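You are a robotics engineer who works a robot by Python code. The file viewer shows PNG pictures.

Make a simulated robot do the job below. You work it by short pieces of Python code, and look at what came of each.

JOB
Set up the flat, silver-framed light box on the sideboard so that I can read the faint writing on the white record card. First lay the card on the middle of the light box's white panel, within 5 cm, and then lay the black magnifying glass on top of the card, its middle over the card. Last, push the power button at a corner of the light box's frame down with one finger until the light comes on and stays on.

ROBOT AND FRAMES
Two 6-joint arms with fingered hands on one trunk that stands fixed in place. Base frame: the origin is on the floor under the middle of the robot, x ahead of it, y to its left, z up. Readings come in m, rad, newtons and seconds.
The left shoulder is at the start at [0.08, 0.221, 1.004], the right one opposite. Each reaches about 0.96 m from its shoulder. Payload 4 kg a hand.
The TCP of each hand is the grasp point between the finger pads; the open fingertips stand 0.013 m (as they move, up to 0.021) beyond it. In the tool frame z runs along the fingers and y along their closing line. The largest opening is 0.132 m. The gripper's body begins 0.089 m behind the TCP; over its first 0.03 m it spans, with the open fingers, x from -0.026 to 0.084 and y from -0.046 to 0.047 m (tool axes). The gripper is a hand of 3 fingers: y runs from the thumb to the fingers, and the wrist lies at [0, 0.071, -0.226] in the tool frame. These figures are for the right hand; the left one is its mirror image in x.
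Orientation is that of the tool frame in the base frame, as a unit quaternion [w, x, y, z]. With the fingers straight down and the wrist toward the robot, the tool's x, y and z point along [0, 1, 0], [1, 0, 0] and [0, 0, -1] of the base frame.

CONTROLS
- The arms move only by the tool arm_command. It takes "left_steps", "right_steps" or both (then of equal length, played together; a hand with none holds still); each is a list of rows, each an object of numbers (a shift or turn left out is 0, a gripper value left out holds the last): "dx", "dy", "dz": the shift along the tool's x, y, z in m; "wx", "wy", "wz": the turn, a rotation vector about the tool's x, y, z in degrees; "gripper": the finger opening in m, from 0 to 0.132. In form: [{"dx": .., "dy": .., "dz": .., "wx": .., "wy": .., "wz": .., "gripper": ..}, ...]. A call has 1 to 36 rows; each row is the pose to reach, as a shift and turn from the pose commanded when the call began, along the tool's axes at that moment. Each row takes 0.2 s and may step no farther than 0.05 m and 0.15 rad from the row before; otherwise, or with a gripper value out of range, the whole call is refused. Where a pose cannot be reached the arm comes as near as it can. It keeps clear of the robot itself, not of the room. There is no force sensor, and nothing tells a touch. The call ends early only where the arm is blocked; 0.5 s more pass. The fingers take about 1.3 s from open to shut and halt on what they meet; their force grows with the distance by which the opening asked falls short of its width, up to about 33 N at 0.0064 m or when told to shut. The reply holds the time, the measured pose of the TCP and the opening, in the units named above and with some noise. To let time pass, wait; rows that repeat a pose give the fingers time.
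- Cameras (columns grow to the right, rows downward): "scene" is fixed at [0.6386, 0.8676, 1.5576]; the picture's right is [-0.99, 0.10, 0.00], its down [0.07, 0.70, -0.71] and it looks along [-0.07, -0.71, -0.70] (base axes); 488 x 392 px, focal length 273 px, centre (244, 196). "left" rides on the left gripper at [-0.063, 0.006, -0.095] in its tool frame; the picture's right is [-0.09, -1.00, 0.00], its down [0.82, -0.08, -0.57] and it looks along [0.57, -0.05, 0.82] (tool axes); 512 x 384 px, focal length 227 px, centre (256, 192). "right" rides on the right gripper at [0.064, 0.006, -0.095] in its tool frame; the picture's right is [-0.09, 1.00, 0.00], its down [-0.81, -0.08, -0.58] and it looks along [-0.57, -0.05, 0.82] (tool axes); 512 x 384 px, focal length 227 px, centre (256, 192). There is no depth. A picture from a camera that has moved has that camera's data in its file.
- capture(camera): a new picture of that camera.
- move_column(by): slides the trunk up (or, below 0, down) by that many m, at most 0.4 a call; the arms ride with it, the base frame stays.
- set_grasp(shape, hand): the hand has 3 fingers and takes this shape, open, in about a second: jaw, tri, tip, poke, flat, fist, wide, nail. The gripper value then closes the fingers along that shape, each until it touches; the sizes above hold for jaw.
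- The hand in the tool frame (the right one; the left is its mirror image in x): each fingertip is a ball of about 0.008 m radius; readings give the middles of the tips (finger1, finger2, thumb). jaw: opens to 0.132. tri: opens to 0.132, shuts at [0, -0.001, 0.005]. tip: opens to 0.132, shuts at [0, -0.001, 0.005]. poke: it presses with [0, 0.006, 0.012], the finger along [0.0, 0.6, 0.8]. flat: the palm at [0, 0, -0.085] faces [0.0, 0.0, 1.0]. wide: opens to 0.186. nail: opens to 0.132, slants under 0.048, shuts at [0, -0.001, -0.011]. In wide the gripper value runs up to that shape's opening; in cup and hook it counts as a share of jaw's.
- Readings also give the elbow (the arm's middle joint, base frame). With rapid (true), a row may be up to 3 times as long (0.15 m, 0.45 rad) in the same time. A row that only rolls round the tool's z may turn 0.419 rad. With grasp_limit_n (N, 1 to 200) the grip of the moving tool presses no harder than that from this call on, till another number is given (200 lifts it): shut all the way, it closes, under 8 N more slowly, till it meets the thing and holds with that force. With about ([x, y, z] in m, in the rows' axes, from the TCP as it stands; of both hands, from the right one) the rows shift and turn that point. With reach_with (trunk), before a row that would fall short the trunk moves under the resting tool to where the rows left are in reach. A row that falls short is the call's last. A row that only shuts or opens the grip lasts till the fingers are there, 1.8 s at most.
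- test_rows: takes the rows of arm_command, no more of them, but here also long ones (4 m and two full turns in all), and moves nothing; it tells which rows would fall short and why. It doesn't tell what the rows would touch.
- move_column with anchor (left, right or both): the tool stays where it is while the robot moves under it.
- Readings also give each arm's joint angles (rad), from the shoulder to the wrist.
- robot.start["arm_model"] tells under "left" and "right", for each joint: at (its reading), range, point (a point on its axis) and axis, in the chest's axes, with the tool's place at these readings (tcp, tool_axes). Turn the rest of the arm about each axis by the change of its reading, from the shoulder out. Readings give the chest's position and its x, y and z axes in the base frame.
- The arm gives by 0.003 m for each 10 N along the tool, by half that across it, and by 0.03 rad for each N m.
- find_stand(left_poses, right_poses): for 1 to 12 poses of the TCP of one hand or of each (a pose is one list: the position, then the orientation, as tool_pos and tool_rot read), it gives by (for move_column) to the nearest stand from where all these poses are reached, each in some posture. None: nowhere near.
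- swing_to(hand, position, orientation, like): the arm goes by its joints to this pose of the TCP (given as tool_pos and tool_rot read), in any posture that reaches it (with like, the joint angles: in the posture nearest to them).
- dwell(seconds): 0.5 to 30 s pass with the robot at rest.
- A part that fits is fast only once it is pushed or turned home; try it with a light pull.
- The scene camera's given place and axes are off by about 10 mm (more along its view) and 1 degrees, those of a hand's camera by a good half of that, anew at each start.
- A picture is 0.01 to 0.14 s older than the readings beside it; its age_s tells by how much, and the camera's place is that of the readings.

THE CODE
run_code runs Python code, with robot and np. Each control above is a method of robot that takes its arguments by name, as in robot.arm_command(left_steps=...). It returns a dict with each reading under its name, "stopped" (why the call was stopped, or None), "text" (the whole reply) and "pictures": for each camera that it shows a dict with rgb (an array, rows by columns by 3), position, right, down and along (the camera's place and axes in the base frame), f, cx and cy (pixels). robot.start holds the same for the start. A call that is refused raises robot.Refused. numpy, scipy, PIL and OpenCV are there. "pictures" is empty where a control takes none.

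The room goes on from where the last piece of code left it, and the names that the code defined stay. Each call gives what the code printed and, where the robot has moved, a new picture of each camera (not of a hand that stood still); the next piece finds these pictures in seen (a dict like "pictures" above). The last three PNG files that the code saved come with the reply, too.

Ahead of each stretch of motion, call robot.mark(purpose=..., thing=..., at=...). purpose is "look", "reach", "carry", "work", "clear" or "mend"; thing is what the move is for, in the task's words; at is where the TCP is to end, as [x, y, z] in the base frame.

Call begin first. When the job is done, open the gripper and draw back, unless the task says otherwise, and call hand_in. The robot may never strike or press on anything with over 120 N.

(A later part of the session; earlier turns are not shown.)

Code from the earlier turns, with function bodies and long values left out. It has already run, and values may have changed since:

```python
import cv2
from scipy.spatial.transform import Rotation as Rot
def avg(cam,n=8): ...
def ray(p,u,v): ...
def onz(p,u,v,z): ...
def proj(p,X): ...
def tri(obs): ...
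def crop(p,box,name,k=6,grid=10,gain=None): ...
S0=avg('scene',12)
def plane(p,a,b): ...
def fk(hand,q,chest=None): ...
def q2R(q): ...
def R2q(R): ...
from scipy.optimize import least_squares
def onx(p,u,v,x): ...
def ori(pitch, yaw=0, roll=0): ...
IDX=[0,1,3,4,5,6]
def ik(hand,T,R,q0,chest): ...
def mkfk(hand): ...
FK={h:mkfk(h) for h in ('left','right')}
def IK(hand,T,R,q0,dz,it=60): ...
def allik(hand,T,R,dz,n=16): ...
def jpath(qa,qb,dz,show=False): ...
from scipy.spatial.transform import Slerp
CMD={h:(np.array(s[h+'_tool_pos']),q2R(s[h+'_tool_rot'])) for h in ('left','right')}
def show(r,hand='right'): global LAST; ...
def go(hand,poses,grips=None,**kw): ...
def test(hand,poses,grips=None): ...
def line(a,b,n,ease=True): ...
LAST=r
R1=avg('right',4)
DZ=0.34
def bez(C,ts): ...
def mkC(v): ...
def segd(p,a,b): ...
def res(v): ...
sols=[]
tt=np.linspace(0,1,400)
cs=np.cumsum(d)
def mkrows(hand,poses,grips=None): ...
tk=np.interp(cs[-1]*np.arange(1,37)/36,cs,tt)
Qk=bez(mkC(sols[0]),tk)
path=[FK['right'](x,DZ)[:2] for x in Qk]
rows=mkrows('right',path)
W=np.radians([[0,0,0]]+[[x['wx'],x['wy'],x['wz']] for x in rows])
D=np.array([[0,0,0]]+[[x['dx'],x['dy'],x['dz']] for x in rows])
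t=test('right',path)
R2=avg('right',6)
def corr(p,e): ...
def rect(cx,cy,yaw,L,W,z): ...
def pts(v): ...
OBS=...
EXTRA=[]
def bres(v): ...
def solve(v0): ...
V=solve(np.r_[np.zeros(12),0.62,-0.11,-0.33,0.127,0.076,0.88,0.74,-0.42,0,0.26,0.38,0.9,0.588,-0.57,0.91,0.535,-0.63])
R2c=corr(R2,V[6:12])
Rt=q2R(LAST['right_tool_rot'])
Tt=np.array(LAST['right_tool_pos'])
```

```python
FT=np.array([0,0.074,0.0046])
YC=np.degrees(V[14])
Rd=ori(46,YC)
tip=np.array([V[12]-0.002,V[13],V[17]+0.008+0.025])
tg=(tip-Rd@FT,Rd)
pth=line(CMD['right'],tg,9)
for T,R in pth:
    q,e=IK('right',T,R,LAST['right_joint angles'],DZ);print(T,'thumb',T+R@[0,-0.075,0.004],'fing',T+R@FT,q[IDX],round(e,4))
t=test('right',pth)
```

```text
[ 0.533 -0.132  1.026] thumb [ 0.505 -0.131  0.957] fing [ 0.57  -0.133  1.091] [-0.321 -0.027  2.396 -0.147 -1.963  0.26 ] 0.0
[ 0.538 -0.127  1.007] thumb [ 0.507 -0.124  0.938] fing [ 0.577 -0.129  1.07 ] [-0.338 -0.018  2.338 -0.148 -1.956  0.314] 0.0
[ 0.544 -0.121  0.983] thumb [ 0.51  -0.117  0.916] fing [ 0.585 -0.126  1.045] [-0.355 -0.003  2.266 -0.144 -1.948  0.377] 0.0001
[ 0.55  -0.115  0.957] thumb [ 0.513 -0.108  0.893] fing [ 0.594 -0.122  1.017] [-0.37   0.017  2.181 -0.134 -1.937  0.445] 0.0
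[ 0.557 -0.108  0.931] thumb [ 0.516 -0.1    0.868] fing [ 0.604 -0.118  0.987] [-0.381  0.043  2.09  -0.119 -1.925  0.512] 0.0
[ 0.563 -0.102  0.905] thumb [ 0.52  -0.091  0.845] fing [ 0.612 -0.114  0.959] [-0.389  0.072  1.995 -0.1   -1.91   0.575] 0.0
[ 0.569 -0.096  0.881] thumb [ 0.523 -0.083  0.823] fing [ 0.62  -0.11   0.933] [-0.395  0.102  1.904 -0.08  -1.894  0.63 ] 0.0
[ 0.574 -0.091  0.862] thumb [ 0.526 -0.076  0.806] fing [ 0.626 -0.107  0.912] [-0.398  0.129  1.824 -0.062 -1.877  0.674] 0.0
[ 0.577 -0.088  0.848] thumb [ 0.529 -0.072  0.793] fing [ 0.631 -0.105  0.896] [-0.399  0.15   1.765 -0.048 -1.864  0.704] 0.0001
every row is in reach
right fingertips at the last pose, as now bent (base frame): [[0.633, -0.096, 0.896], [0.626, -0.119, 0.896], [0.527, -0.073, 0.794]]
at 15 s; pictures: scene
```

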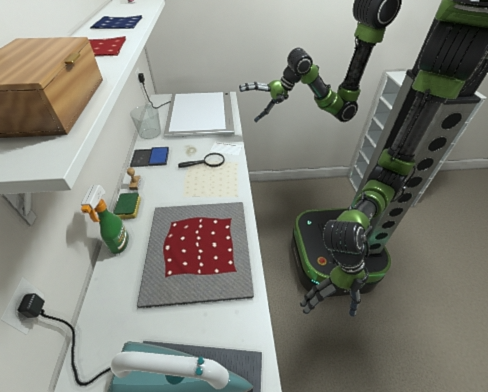

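```python
robot.mark(purpose='reach',thing='white record card',at=tg[0].tolist())
r=go('right',pth)
R3=avg('right',6)
crop(R3,(130,60,470,384),'a.png',k=4,grid=20)
P=pts(V);R3c=corr(R3,V[6:12]);print({k:proj(R3c,x) for k,x in P.items()})
```

```text
t 16.9 stopped None pos [0.5772, -0.0883, 0.8471] err mm [-0.  -0.6 -0.9] rot err [-0.31 -0.04 -0.03] w 0.1319
  q [-0.398, 0.147, 0.0, 1.773, -0.052, -1.866, 0.702] elbow [0.1627, -0.1867, 0.9789] chest z 1.3443
  tips [[0.0118, 0.0741, 0.0048], [-0.012, 0.0739, 0.0043], [0.0002, -0.0752, 0.004]]
{'c1': array([272.408, 114.354]), 'c2': array([278.154, 254.053]), 'c3': array([377.381, 164.571]), 'c4': array([403.228,  62.529]), 'p1': array([369.169, 258.903]), 'p2': array([359.728, 334.908]), 'p3': array([412.494, 241.393]), 'p4': array([467.926, 101.192]), 'btn': array([354.497, 340.862]), 'tc': array([332.116, 361.086])}
at 17 s; pictures: scene, right, a.png
```

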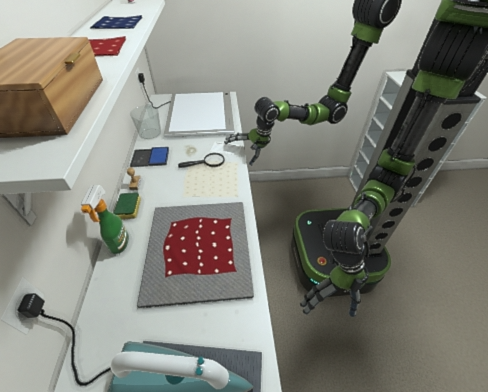

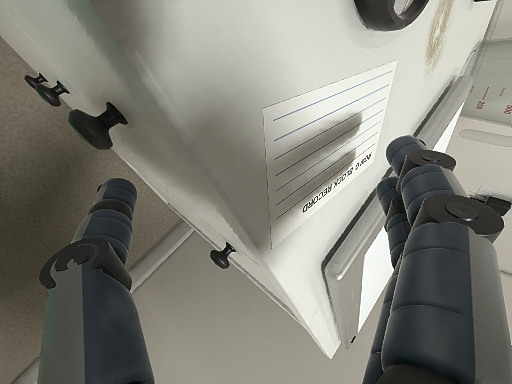

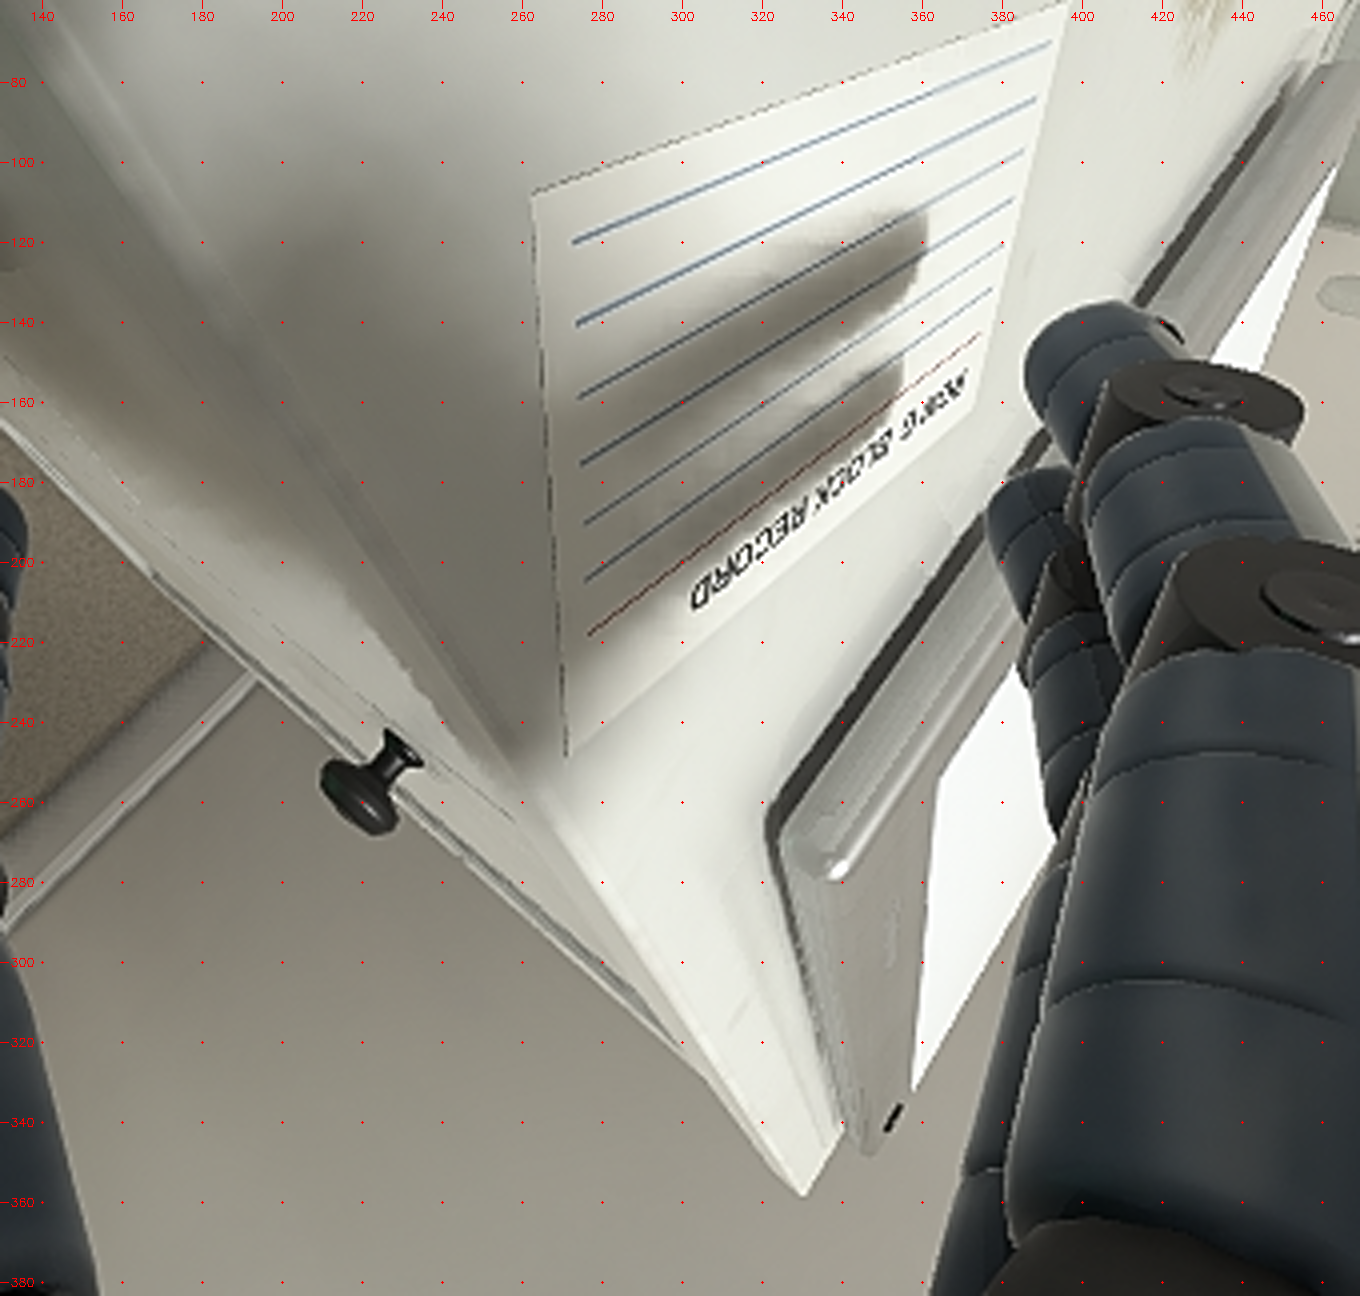

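```python
crop(R3,(350,40,480,180),'a.png',k=8,gain=(150,255))
OBS.append(('r',R3,{'c1':(262.2,107.5),'c2':(271,248.5),'c3':(372.7,162.3),'c4':(397,59.7),'p1':(364.5,253.3),'p2':(357.8,332.3),'p4':(464,100.5),'btn':(353,339),'tc':(330.3,358.5)}))
V=solve(V)
Rt=q2R(LAST['right_tool_rot']);Tt=np.array(LAST['right_tool_pos']);R3c=corr(R3,V[6:12])
print([ (proj(R3c,Tt+Rt@np.array(x))-.5) for x in LAST['right_fingertips']])
print('tips',[Tt+Rt@np.array(x) for x in LAST['right_fingertips']])
P=pts(V);print({k:proj(R3c,x)-.5 for k,x in P.items()})
print('edge',[onz(R3c,u,v,V[17]) for u,v in [(150,80),(200,160),(282,283)]])
print('knob',onx(R3c,92,130,0.555))
```

```text
cost 9.335652909311126
scene [-0.006  0.005 -0.005 -0.013 -0.007 -0.006] hand [-0.0004, 0.0021, -0.0029, -0.0002, -0.0006, -0.0041] [0.003 0.003 0.002 0.002 0.002 0.002]
card [0.6316, -0.1056, -0.3243, 0.1271, 0.0764, 0.8599] [0.002, 0.0035, 0.003, 0.0008, 0.0005, 0.0024]
panel [0.7568, -0.4148, -0.0044, 0.2583, 0.3777, 0.881] [0.002 0.004 0.003 0.002 0.003 0.002]
btn [ 0.607 -0.581  0.881] [0.002 0.004 0.003] tc [ 0.552 -0.652]
[array([409.244, 143.108]), array([396.294, 184.614]), array([121.6  , 185.926])]
tips [array([ 0.635, -0.095,  0.895]), array([ 0.627, -0.117,  0.896]), array([ 0.529, -0.072,  0.792])]
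{'c1': array([262.871, 108.968]), 'c2': array([271.626, 249.007]), 'c3': array([372.528, 162.604]), 'c4': array([396.946,  60.462]), 'p1': array([364.411, 254.2  ]), 'p2': array([357.8  , 332.569]), 'p3': array([410.801, 240.471]), 'p4': array([463.872, 100.519]), 'btn': array([352.958, 339.283]), 'tc': array([330.581, 359.174])}
edge [array([ 0.553, -0.022,  0.86 ]), array([ 0.553, -0.048,  0.86 ]), array([ 0.553, -0.162,  0.86 ])]
knob [ 0.555 -0.184  0.248]
at 17 s; pictures: a.png
```

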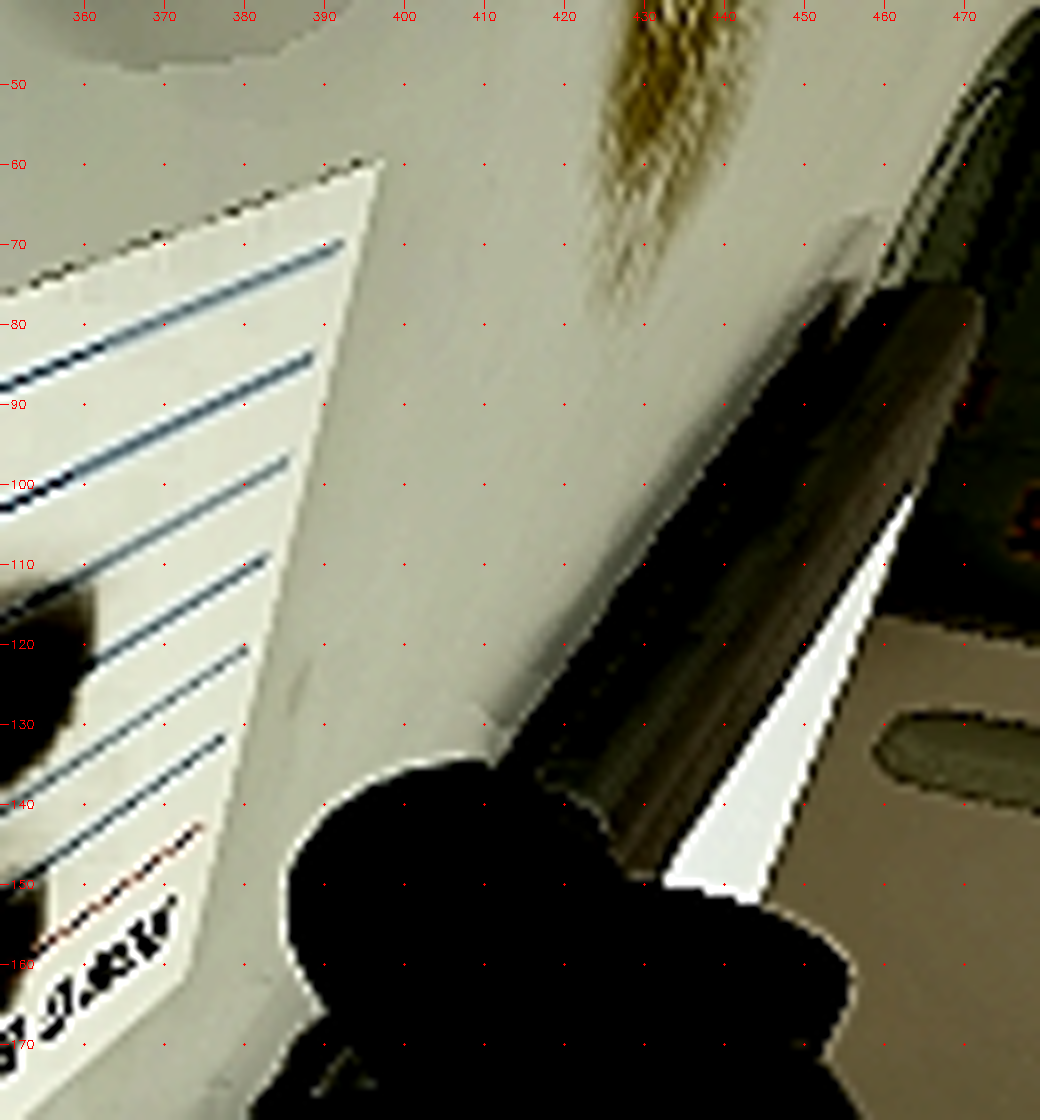

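```python
_Rt,_Tt=Rt.copy(),Tt.copy();_tips=[_Tt+_Rt@np.array(x) for x in LAST['right_fingertips']]
def tipres(v):
    pc=corr(R3,v[6:12]);return np.concatenate([(proj(pc,X)-.5-np.array(uv))/2.5 for X,uv in zip(_tips,[(406,151.5),(392.8,190.7),(118.5,192.8)])])
EXTRA=[tipres];V=solve(V)
ZC=V[17];print('ZC',ZC)
tip=np.array([V[12]-0.001,V[13],ZC+0.008-0.0015])
tg=(tip-Rd@FT,Rd);print(tg[0]-CMD['right'][0])
a=CMD['right'];pth=[(a[0]+(tg[0]-a[0])*t,Rd) for t in (0.4,0.72,0.9,1.0)]
robot.mark(purpose='reach',thing='white record card',at=tg[0].tolist())
r=go('right',pth)
```

```text
cost 10.86099096450337
scene [-0.008  0.006 -0.008 -0.014 -0.008 -0.004] hand [0.0008, -0.0013, -0.0036, -0.0008, 0.0002, -0.0029] [0.001 0.001 0.001 0.002 0.002 0.002]
card [0.6341, -0.103, -0.3255, 0.1273, 0.0763, 0.8603] [0.0013, 0.0012, 0.0029, 0.0008, 0.0005, 0.0012]
panel [0.7591, -0.4126, -0.0055, 0.2587, 0.3779, 0.8814] [0.002 0.002 0.003 0.002 0.003 0.001]
btn [ 0.609 -0.578  0.882] [0.001 0.003 0.001] tc [ 0.554 -0.649]
ZC 0.8602530325426968
[ 0.002  0.002 -0.029]
t 17.9 stopped None pos [0.5774, -0.0866, 0.8183] err mm [-2.1 -1.4 -0.4] rot err [-0.16 -0.14  0.21] w 0.132
  q [-0.401, 0.138, 0.0, 1.698, -0.052, -1.78, 0.709] elbow [0.1634, -0.1872, 0.9771] chest z 1.3443
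  tips [[0.0125, 0.0755, 0.0051], [-0.0121, 0.0756, 0.0049], [0.0002, -0.0752, 0.004]]
at 18 s; pictures: scene, right
```

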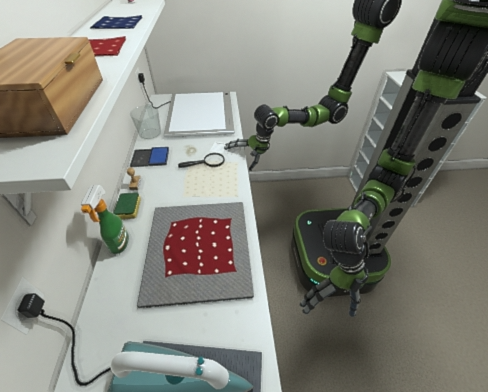

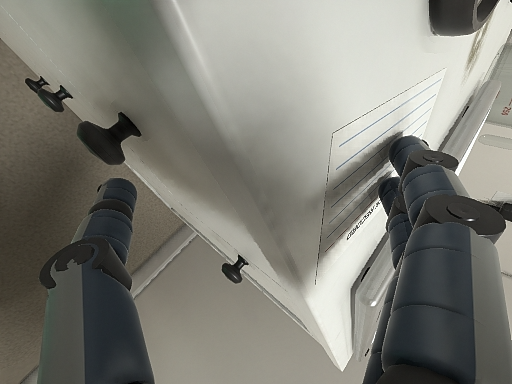

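```python
R4=avg('right',3)
a=CMD['right'];tg=(a[0]+[-0.058,0,-0.0003],Rd)
pth=line(a,tg,7)
robot.mark(purpose='work',thing='white record card (slide its end over the edge)',at=tg[0].tolist())
r=go('right',pth)
R5=avg('right',4)
crop(R5,(220,40,480,340),'a.png',k=4,grid=20)
```

```text
t 20.0 stopped None pos [0.5194, -0.0874, 0.8195] err mm [-2.1 -2.2  1.1] rot err [-0.37 -0.21  0.04] w 0.132
  q [-0.459, 0.002, 0.0, 1.859, -0.058, -1.808, 0.763] elbow [0.1139, -0.2041, 0.9686] chest z 1.3443
  tips [[0.0119, 0.0736, 0.0058], [-0.0122, 0.074, 0.0049], [0.0002, -0.0752, 0.004]]
at 20 s; pictures: scene, right, a.png
```

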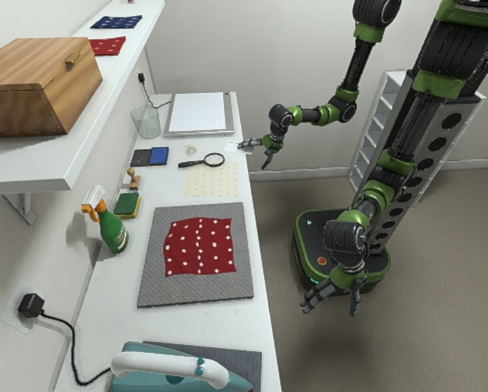

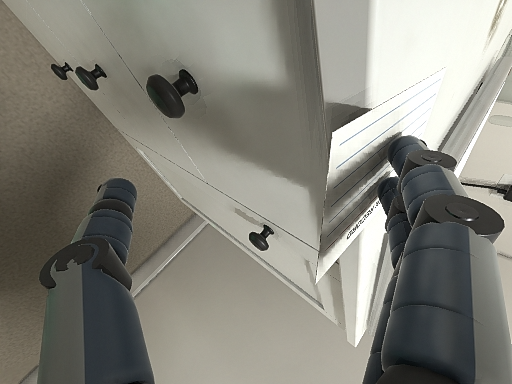

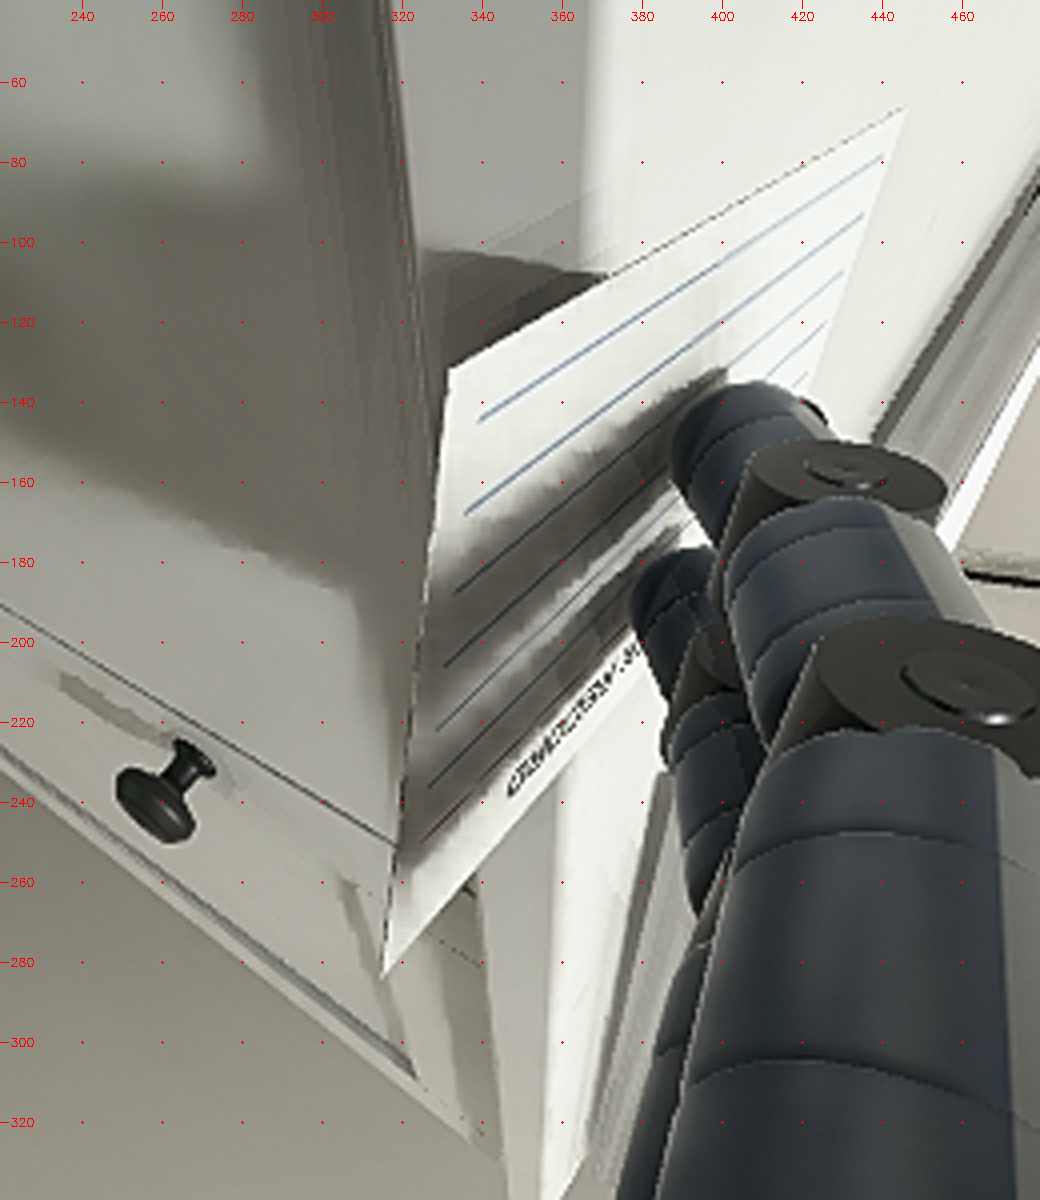

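```python
R5c=corr(R5,V[6:12]+0)
def PX(p,u,v,z): return onz(corr(p,V[6:12]),u+.5,v+.5,z)
print([PX(R5,u,v,ZC) for u,v in [(331.7,132),(315.3,283.5),(445.3,67)]],'edge',PX(R5,370,108,ZC),PX(R5,361,231,ZC))
ux=np.array([np.cos(V[14]),np.sin(V[14]),0])
cc=np.array([V[12]-0.058,V[13]-0.0005,ZC])
g=cc-ux*(0.0636-0.021);print('grip pt',g)
Rp=ori(8,np.degrees(V[14]))
tg=(g+[0,0,0.0015]-Rp@np.array([0,-0.0005,0.0045]),Rp)
a=CMD['right'];N=7
sl=Slerp([0,1],Rot.from_matrix([a[1],Rp]))
fz=[0.2,0.45,0.68,0.85,0.95,1,1];fr=[0.04,0.18,0.38,0.58,0.77,0.92,1];fx=[0,0.05,0.2,0.45,0.7,0.9,1]
pth=[(a[0]+(tg[0]-a[0])*np.array([x,x,z]),sl(t).as_matrix()) for x,z,t in zip(fx,fz,fr)]
gr=[0.132,0.13,0.114,0.095,0.075,0.055,0.04]
for (T,R),w in zip(pth,gr): print(T,'f',T+R@[0,w/2+0.008,0.008],'th',T+R@[0,-w/2-0.009,0.008])
t=test('right',pth)
robot.mark(purpose='reach',thing='white record card',at=tg[0].tolist())
if 'every row is in reach' in t['text']:
    r=go('right',pth,gr)
    R6=avg('right',4);crop(R6,(130,40,400,300),'a.png',k=4,grid=20)
```

```text
[array([ 0.533, -0.05 ,  0.86 ]), array([ 0.508, -0.125,  0.86 ]), array([ 0.656, -0.092,  0.86 ])] edge [ 0.558 -0.058  0.86 ] [ 0.555 -0.142  0.86 ]
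grip pt [ 0.536 -0.09   0.86 ]
[ 0.522 -0.085  0.827] f [ 0.576 -0.103  0.874] th [ 0.477 -0.07   0.768]
[ 0.522 -0.085  0.838] f [ 0.572 -0.102  0.89 ] th [ 0.484 -0.073  0.776]
[ 0.524 -0.086  0.849] f [ 0.562 -0.099  0.9  ] th [ 0.497 -0.077  0.788]
[ 0.526 -0.087  0.856] f [ 0.554 -0.096  0.904] th [ 0.511 -0.082  0.801]
[ 0.529 -0.087  0.861] f [ 0.548 -0.094  0.902] th [ 0.523 -0.086  0.814]
[ 0.531 -0.088  0.863] f [ 0.544 -0.093  0.896] th [ 0.531 -0.088  0.826]
[ 0.532 -0.088  0.863] f [ 0.543 -0.092  0.889] th [ 0.535 -0.09   0.833]
every row is in reach
right fingertips at the last pose, as now bent (base frame): [[0.548, -0.084, 0.936], [0.54, -0.106, 0.936], [0.524, -0.088, 0.788]]
t 22.0 stopped None pos [0.5316, -0.0916, 0.8639] err mm [ 0.  -3.1  1. ] rot err [ 0.2   0.1  -0.17] w 0.0461
  q [-0.674, -0.176, 0.0, 1.848, -0.627, -1.281, 1.066] elbow [0.0586, -0.2378, 0.9667] chest z 1.3443
  tips [[0.0126, 0.0314, 0.0047], [-0.012, 0.0305, 0.0055], [-0.0006, -0.0314, 0.0036]]
at 22 s; pictures: scene, right, a.png
```

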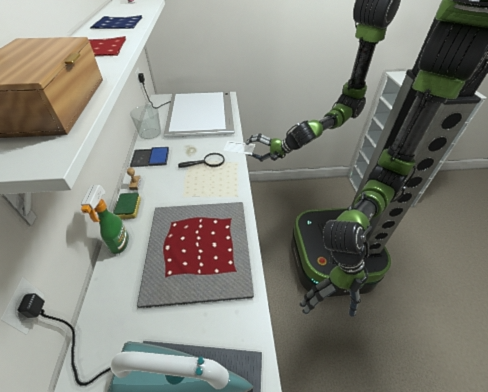

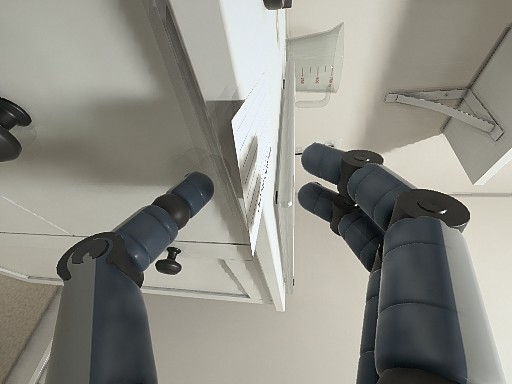

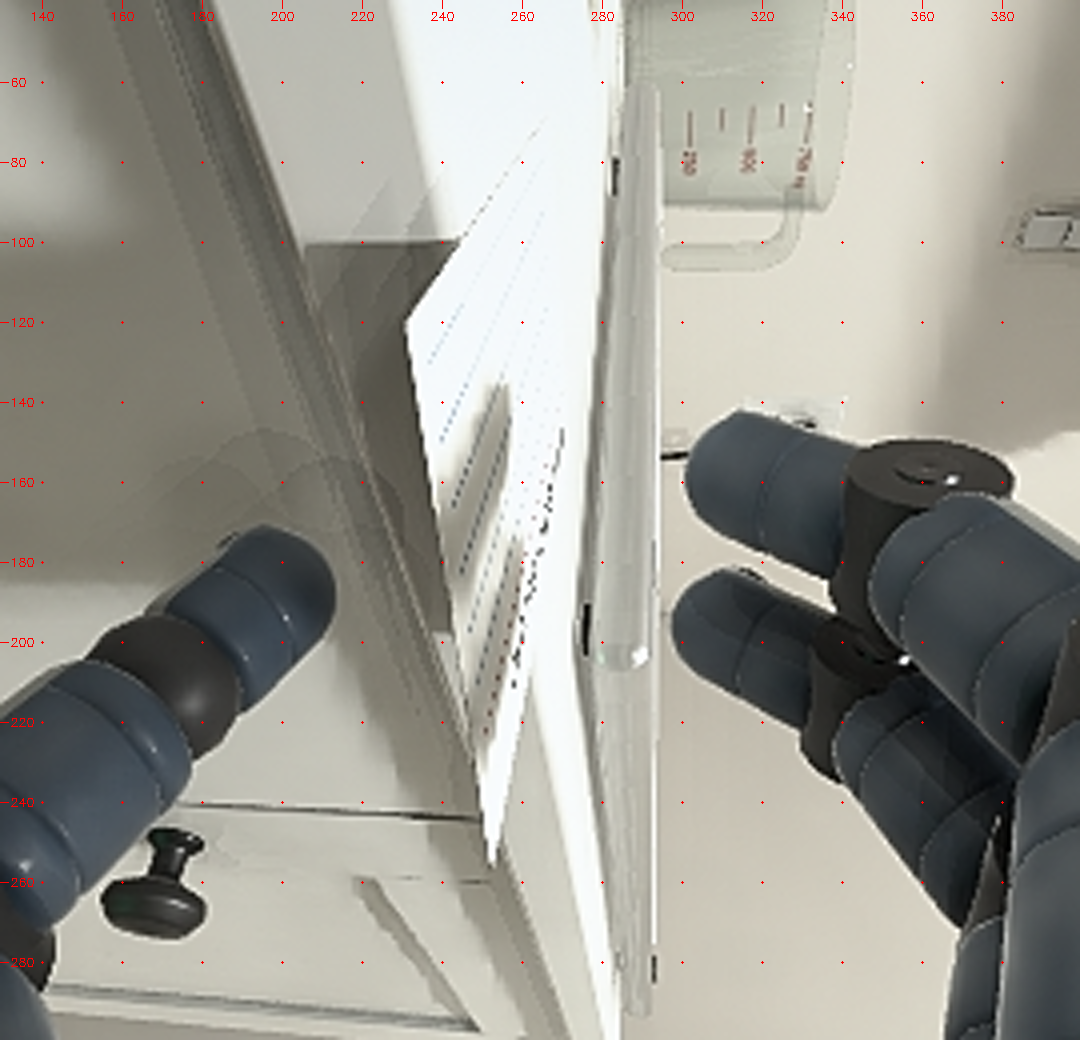

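```python
a=CMD['right']
robot.mark(purpose='reach',thing='white record card',at=a[0].tolist())
r=go('right',[a],[0.0],grasp_limit_n=12)
R7=avg('right',3);crop(R7,(130,40,400,300),'a.png',k=4,grid=20)
```

```text
t 24.0 stopped None pos [0.5316, -0.0917, 0.8638] err mm [ 0.  -3.2  0.9] rot err [ 0.16  0.17 -0.1 ] w 0.0002
  q [-0.674, -0.176, 0.0, 1.848, -0.625, -1.283, 1.065] elbow [0.0586, -0.2378, 0.9667] chest z 1.3443
  tips [[0.0119, 0.0077, 0.0046], [-0.0127, 0.0066, 0.0049], [0.0001, -0.0058, 0.004]]
at 24 s; pictures: scene, right, a.png
```

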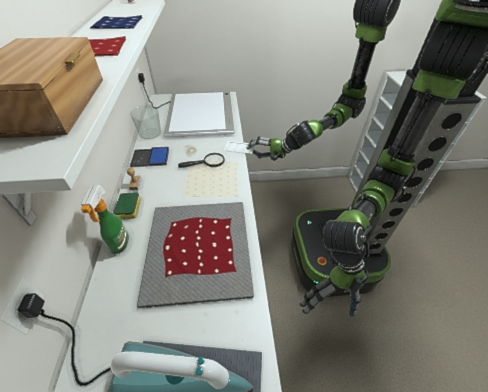

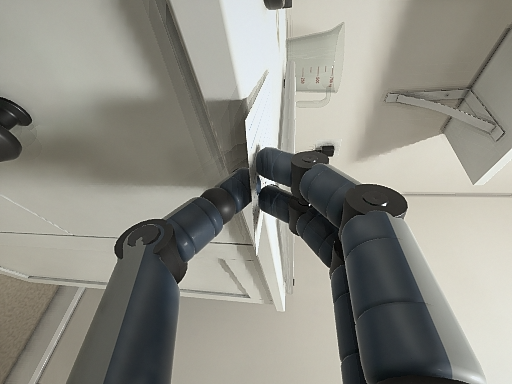

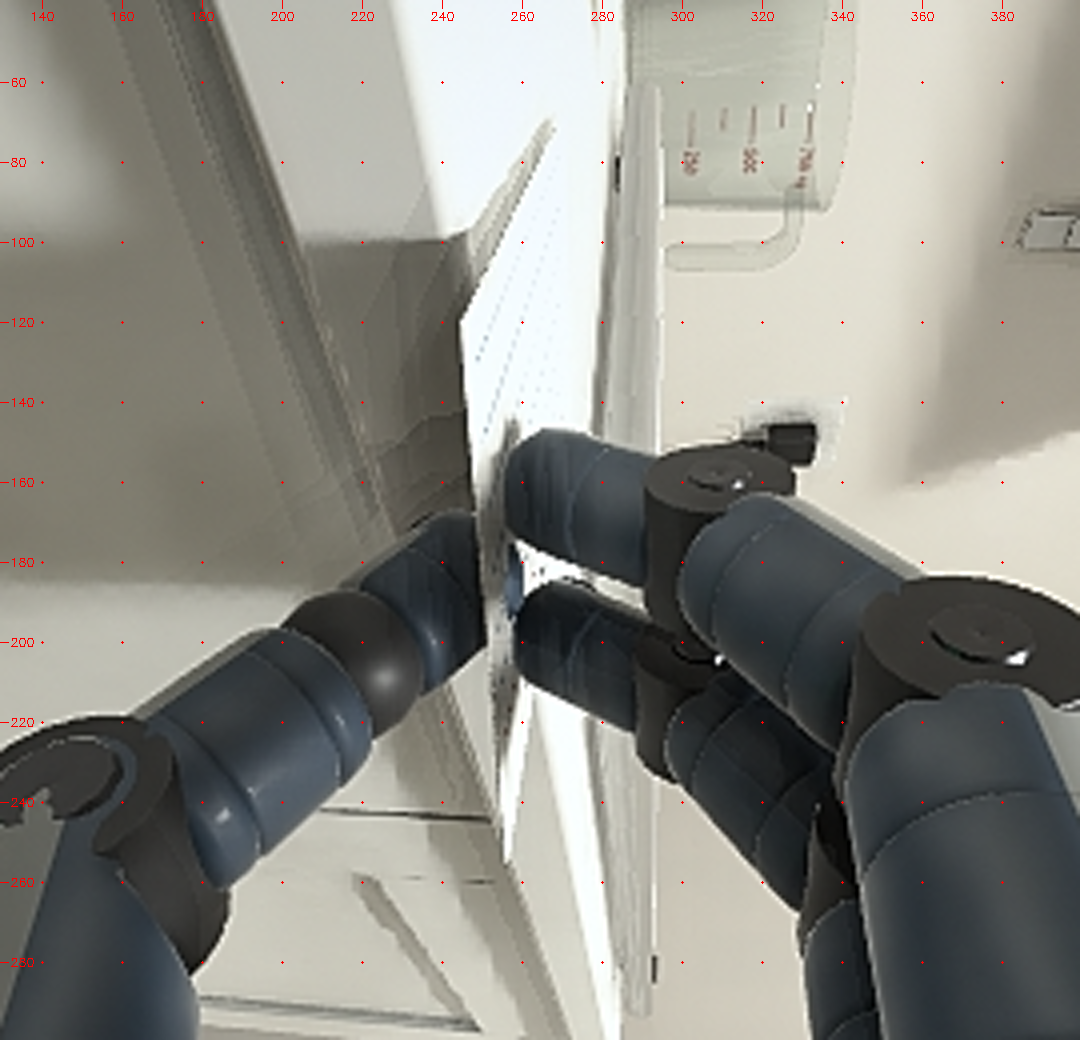

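```python
from scipy.interpolate import CubicSpline,PchipInterpolator
def curve(keys,us,n,ease=0.6):
    # keys: list of (T,R); smooth curve through them
    Ts=PchipInterpolator(us,np.array([k[0] for k in keys]));R0_=keys[0][1]
    Ws=PchipInterpolator(us,np.array([Rot.from_matrix(R0_.T@k[1]).as_rotvec() for k in keys]))
    out=[]
    for i in range(1,n+1):
        t=i/n;t=(1-ease)*t+ease*(3*t*t-2*t**3)
        out.append((Ts(t),R0_@Rot.from_rotvec(Ws(t)).as_matrix()))
    return out
def check(pth,q=None,dz=None,pr=True):
    q=LAST['right_joint angles'] if q is None else q;dz=LAST['chest position'][2]-1.0038 if dz is None else dz
    prev=CMD['right']
    for T,R in pth:
        q,e=IK('right',T,R,q,dz);P=FK['right'](q,dz)[2]
        if pr: print(T,q[IDX],round(e,4),'el',P[3],'step',round(np.linalg.norm(T-prev[0]),3),round(np.linalg.norm(Rot.from_matrix(R@prev[1].T).as_rotvec()),3))
        prev=(T,R)
    return q
PC=np.array([V[18],V[19],V[23]]);ZP=0.882
Rl=ori(45,0);far=np.array([PC[0]+0.0635,PC[1],ZP])
Tl=far-Rl@np.array([0,0,0.111]);print(Tl)
a=CMD['right'];yc=np.degrees(V[14])
keys=[a,(a[0]+[-0.002,-0.008,0.05],ori(9,yc)),(np.array([0.60,-0.21,0.975]),ori(22,-13)),(Tl+[0,0,0.016],Rl)]
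pth=curve(keys,[0,0.16,0.5,1],14)
check(pth)
print([round((T+R@[0,0,0.111])[2],3) for T,R in pth])
t=test('right',pth)
```

```text
[ 0.744 -0.413  0.96 ]
[ 0.53  -0.089  0.876] [-0.683 -0.172  1.878 -0.623 -1.317  1.047] 0.0 el [ 0.061 -0.238  0.968] step 0.013 0.001
[ 0.53  -0.091  0.893] [-0.677 -0.174  1.934 -0.608 -1.36   1.009] 0.0 el [ 0.061 -0.238  0.968] step 0.018 0.005
[ 0.53  -0.096  0.912] [-0.662 -0.175  1.995 -0.588 -1.408  0.96 ] 0.0 el [ 0.06  -0.238  0.969] step 0.019 0.01
[ 0.535 -0.109  0.931] [-0.608 -0.171  2.064 -0.537 -1.455  0.868] 0.0 el [ 0.061 -0.236  0.968] step 0.024 0.028
[ 0.552 -0.136  0.951] [-0.48  -0.146  2.135 -0.429 -1.514  0.693] 0.0 el [ 0.067 -0.229  0.968] step 0.038 0.059
[ 0.576 -0.173  0.968] [-0.309 -0.085  2.172 -0.293 -1.601  0.488] 0.0001 el [ 0.088 -0.219  0.968] step 0.047 0.08
[ 0.6   -0.21   0.975] [-0.152 -0.003  2.152 -0.176 -1.69   0.317] 0.0001 el [ 0.119 -0.215  0.969] step 0.045 0.081
[ 0.623 -0.244  0.976] [-0.026  0.084  2.091 -0.091 -1.764  0.183] 0.0001 el [ 0.151 -0.219  0.974] step 0.041 0.076
[ 0.647 -0.279  0.976] [ 0.08   0.185  1.999 -0.029 -1.835  0.063] 0.0001 el [ 0.188 -0.229  0.983] step 0.042 0.078
[ 0.671 -0.313  0.976] [ 0.166  0.293  1.881  0.01  -1.891 -0.042] 0.0 el [ 0.225 -0.245  0.997] step 0.042 0.077
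[ 0.694 -0.345  0.976] [ 0.231  0.401  1.746  0.03  -1.928 -0.135] 0.0 el [ 0.259 -0.262  1.014] step 0.039 0.073
[ 0.714 -0.373  0.976] [ 0.279  0.503  1.602  0.036 -1.944 -0.215] 0.0 el [ 0.288 -0.28   1.035] step 0.035 0.065
[ 0.732 -0.396  0.976] [ 0.312  0.592  1.466  0.034 -1.944 -0.278] 0.0 el [ 0.311 -0.295  1.055] step 0.029 0.054
[ 0.744 -0.413  0.976] [ 0.334  0.661  1.355  0.029 -1.936 -0.322] 0.0 el [ 0.328 -0.306  1.072] step 0.021 0.039
[np.float64(0.86), np.float64(0.877), np.float64(0.895), np.float64(0.911), np.float64(0.925), np.float64(0.934), np.float64(0.933), np.float64(0.927), np.float64(0.921), np.float64(0.915), np.float64(0.909), np.float64(0.904), np.float64(0.901), np.float64(0.898)]
every row is in reach
right fingertips at the last pose, as now bent (base frame): [[0.752, -0.402, 0.979], [0.751, -0.426, 0.979], [0.741, -0.414, 0.97]]
at 24 s; pictures: scene
```

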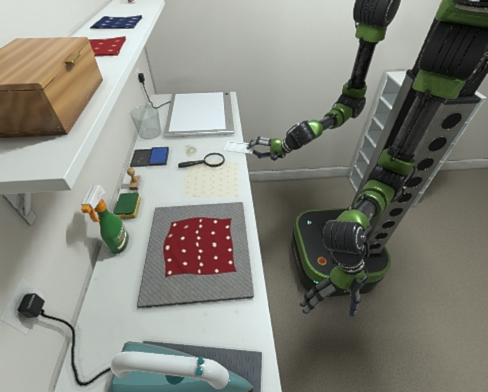

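```python
robot.mark(purpose='carry',thing='white record card',at=Tl.tolist())
r=go('right',pth[:4])
R8=avg('right',3);crop(R8,(130,40,400,300),'a.png',k=4,grid=20)
```

```text
t 25.4 stopped None pos [0.5356, -0.1123, 0.9311] err mm [ 0.6 -3.2  0.2] rot err [-0.36  0.15 -0.12] w 0.0002
  q [-0.599, -0.175, 0.0, 2.073, -0.538, -1.454, 0.855] elbow [0.0573, -0.2378, 0.9697] chest z 1.3443
  tips [[0.0119, 0.0077, 0.0046], [-0.0127, 0.0066, 0.0049], [0.0002, -0.0044, 0.0039]]
at 25 s; pictures: scene, right, a.png
```

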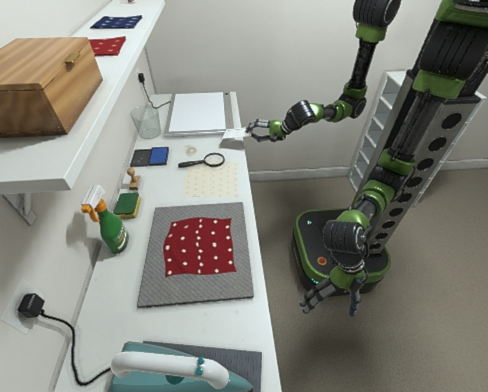

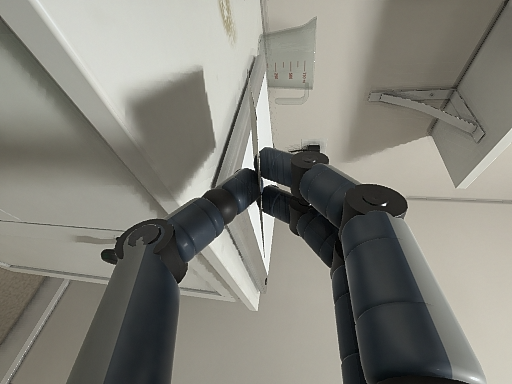

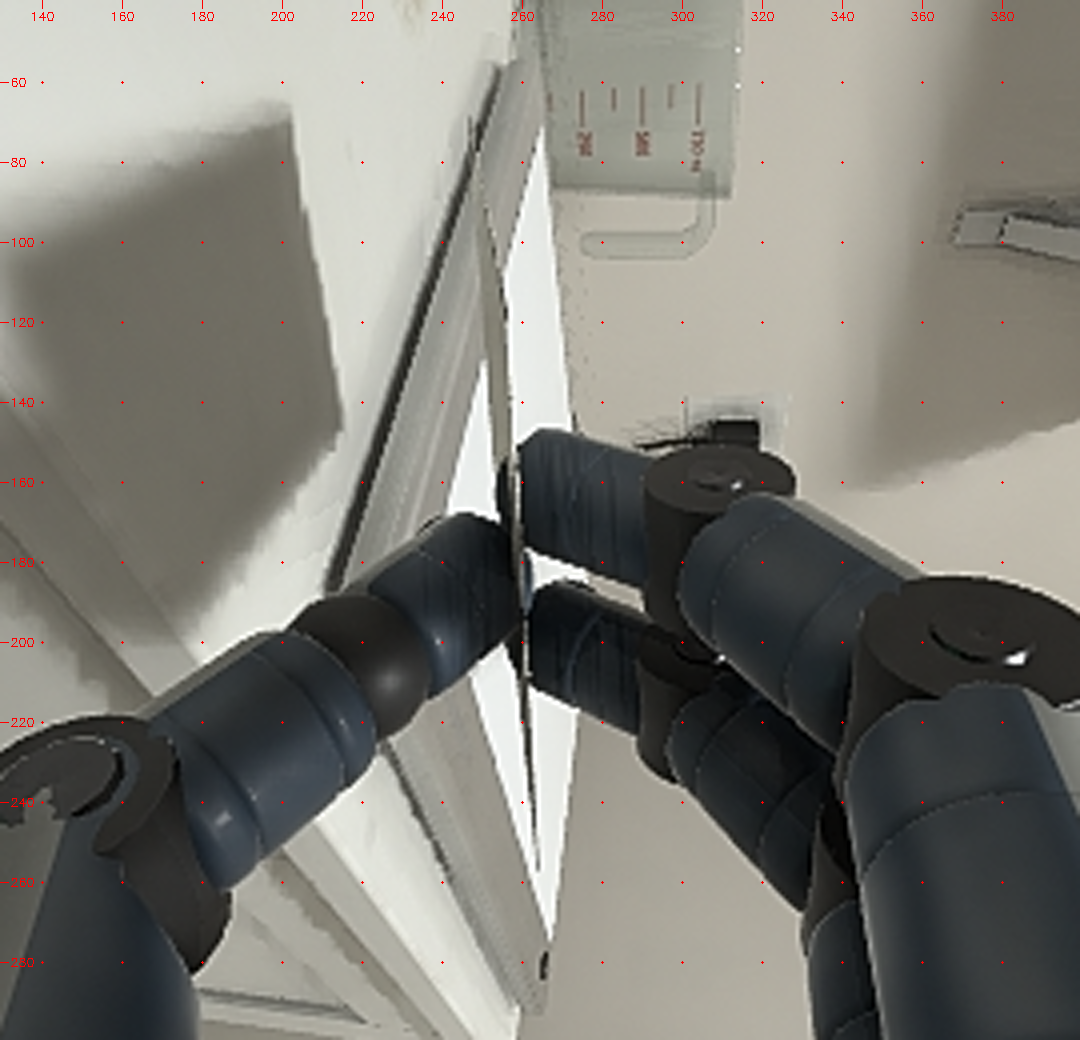

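```python
rest=pth[4:-1]+[(Tl+[0,0,0.0135],Rl),(Tl+[0,0,0.006],Rl)]
r=go('right',rest)
R9=avg('right',3);crop(R9,(100,0,400,300),'a.png',k=4,grid=20)
S2=avg('scene',4);crop(S2,(150,70,290,150),'b.png',k=9)
```

```text
t 28.8 stopped None pos [0.7419, -0.4145, 0.9648] err mm [-2.2 -1.9 -1.7] rot err [-0.04  0.03 -0.11] w 0.0002
  q [0.34, 0.648, 0.0, 1.356, 0.033, -1.92, -0.326] elbow [0.3209, -0.3051, 1.0706] chest z 1.3442
  tips [[0.0119, 0.0077, 0.0046], [-0.0127, 0.0066, 0.0049], [0.0002, -0.0044, 0.0039]]
at 29 s; pictures: scene, right, a.png, b.png
```

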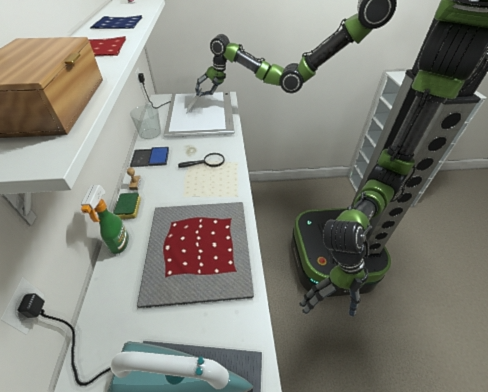

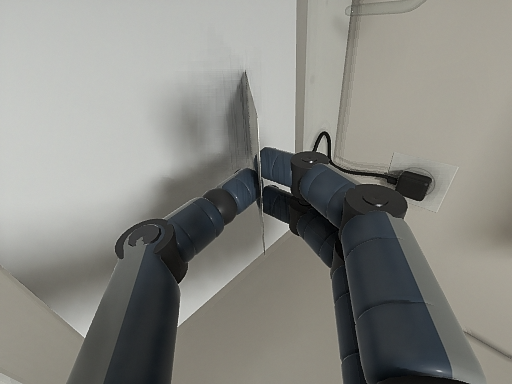

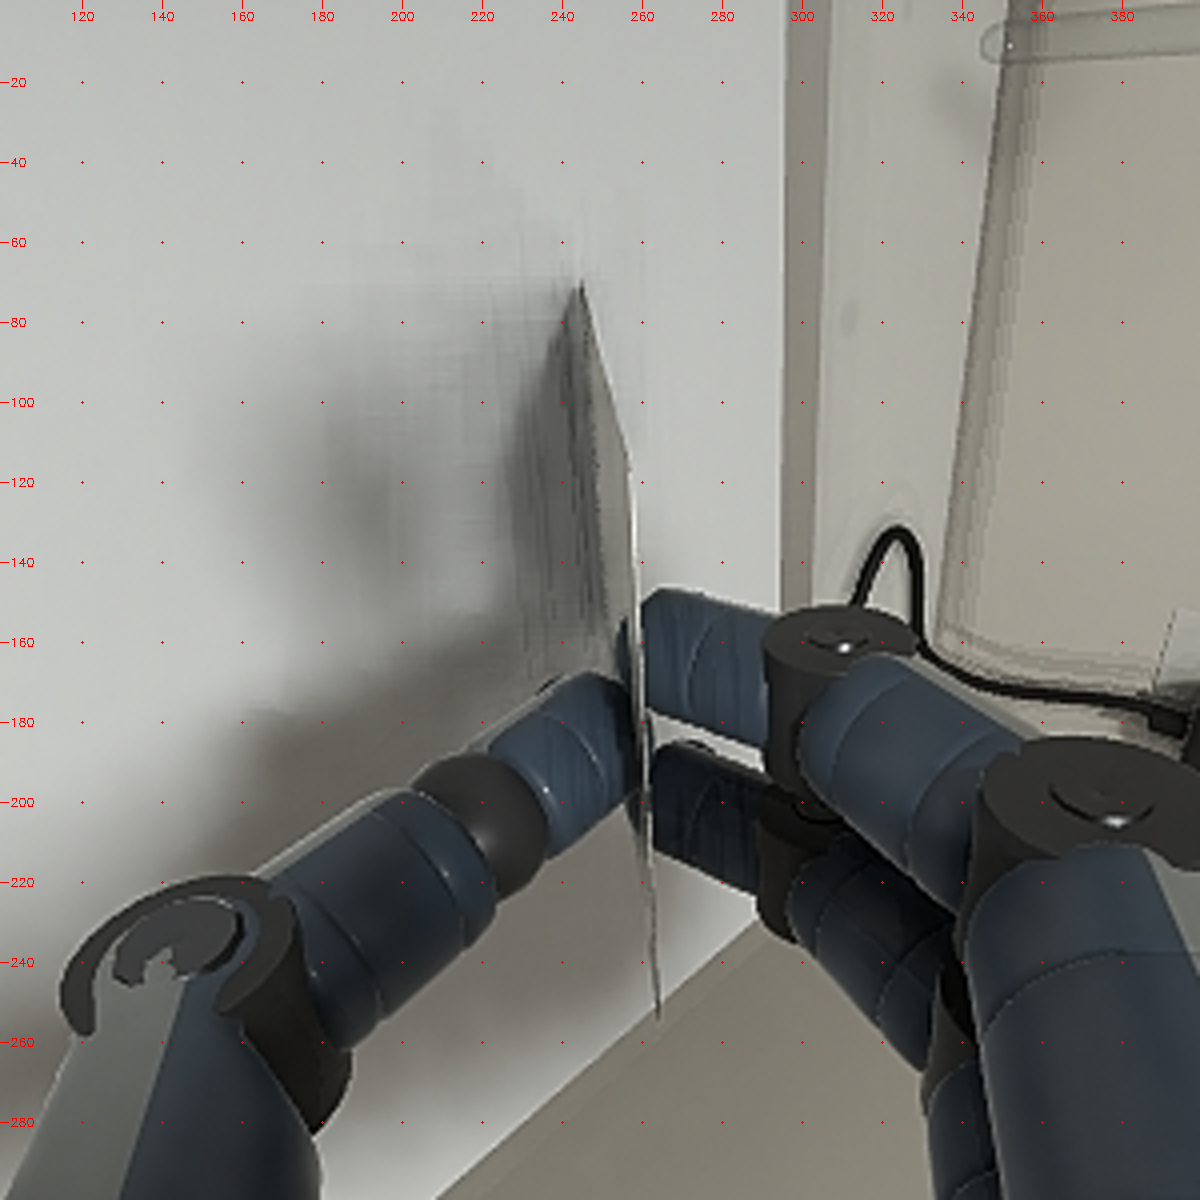

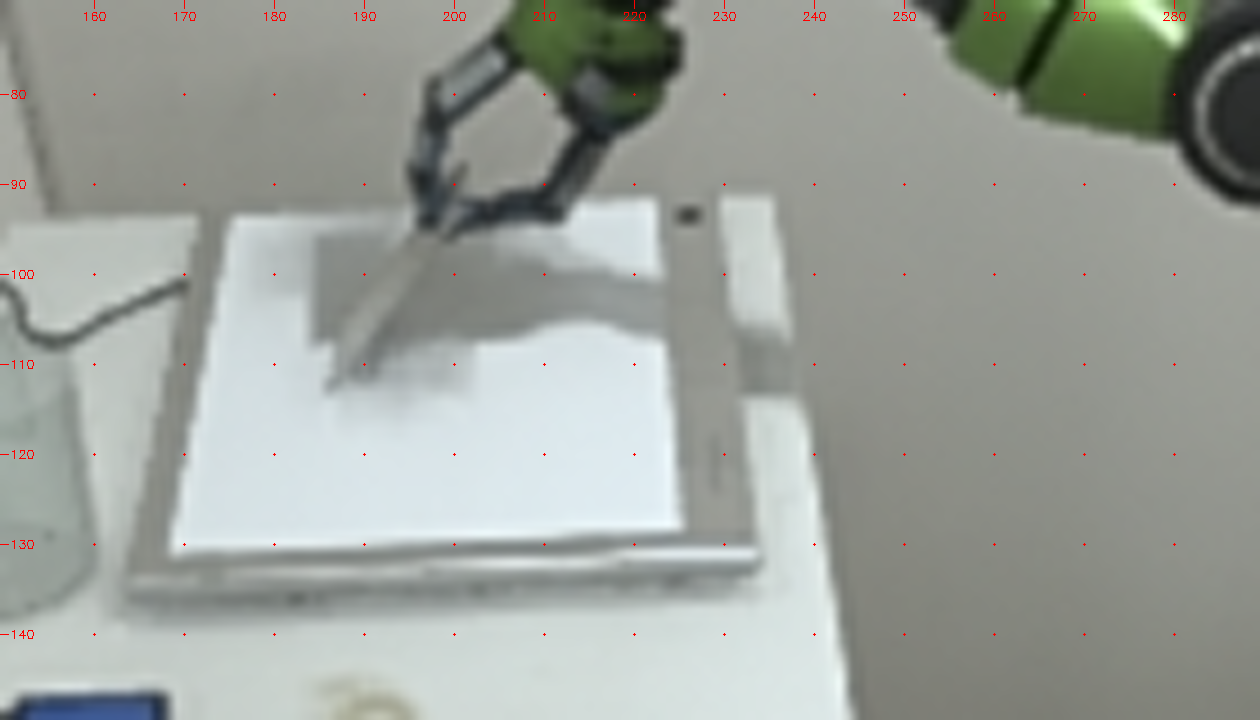

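```python
a=CMD['right']
gr=[0.008,0.02,0.038,0.058,0.078,0.098,0.116,0.132]
dzs=[0.001,0.002,0.003,0.005,0.007,0.009,0.011,0.012]
pth=[(a[0]+[-0.001*i*0.6,0,-d],Rl) for i,d in enumerate(dzs)]
robot.mark(purpose='clear',thing='white record card',at=pth[-1][0].tolist())
r=go('right',pth,gr)
R10=avg('right',3);crop(R10,(40,0,340,300),'a.png',k=4,grid=20)
S2=avg('scene',4);crop(S2,(150,70,290,150),'b.png',k=9)
```

```text
t 31.8 stopped None pos [0.7378, -0.4138, 0.955] err mm [-2.1 -1.2  0.5] rot err [-0.04  0.03 -0.11] w 0.1298
  q [0.339, 0.628, 0.0, 1.356, 0.033, -1.901, -0.326] elbow [0.3166, -0.3023, 1.063] chest z 1.3442
  tips [[0.0121, 0.0718, 0.0056], [-0.0121, 0.0691, 0.0068], [-0.0006, -0.0745, 0.0048]]
at 32 s; pictures: scene, right, a.png, b.png
```

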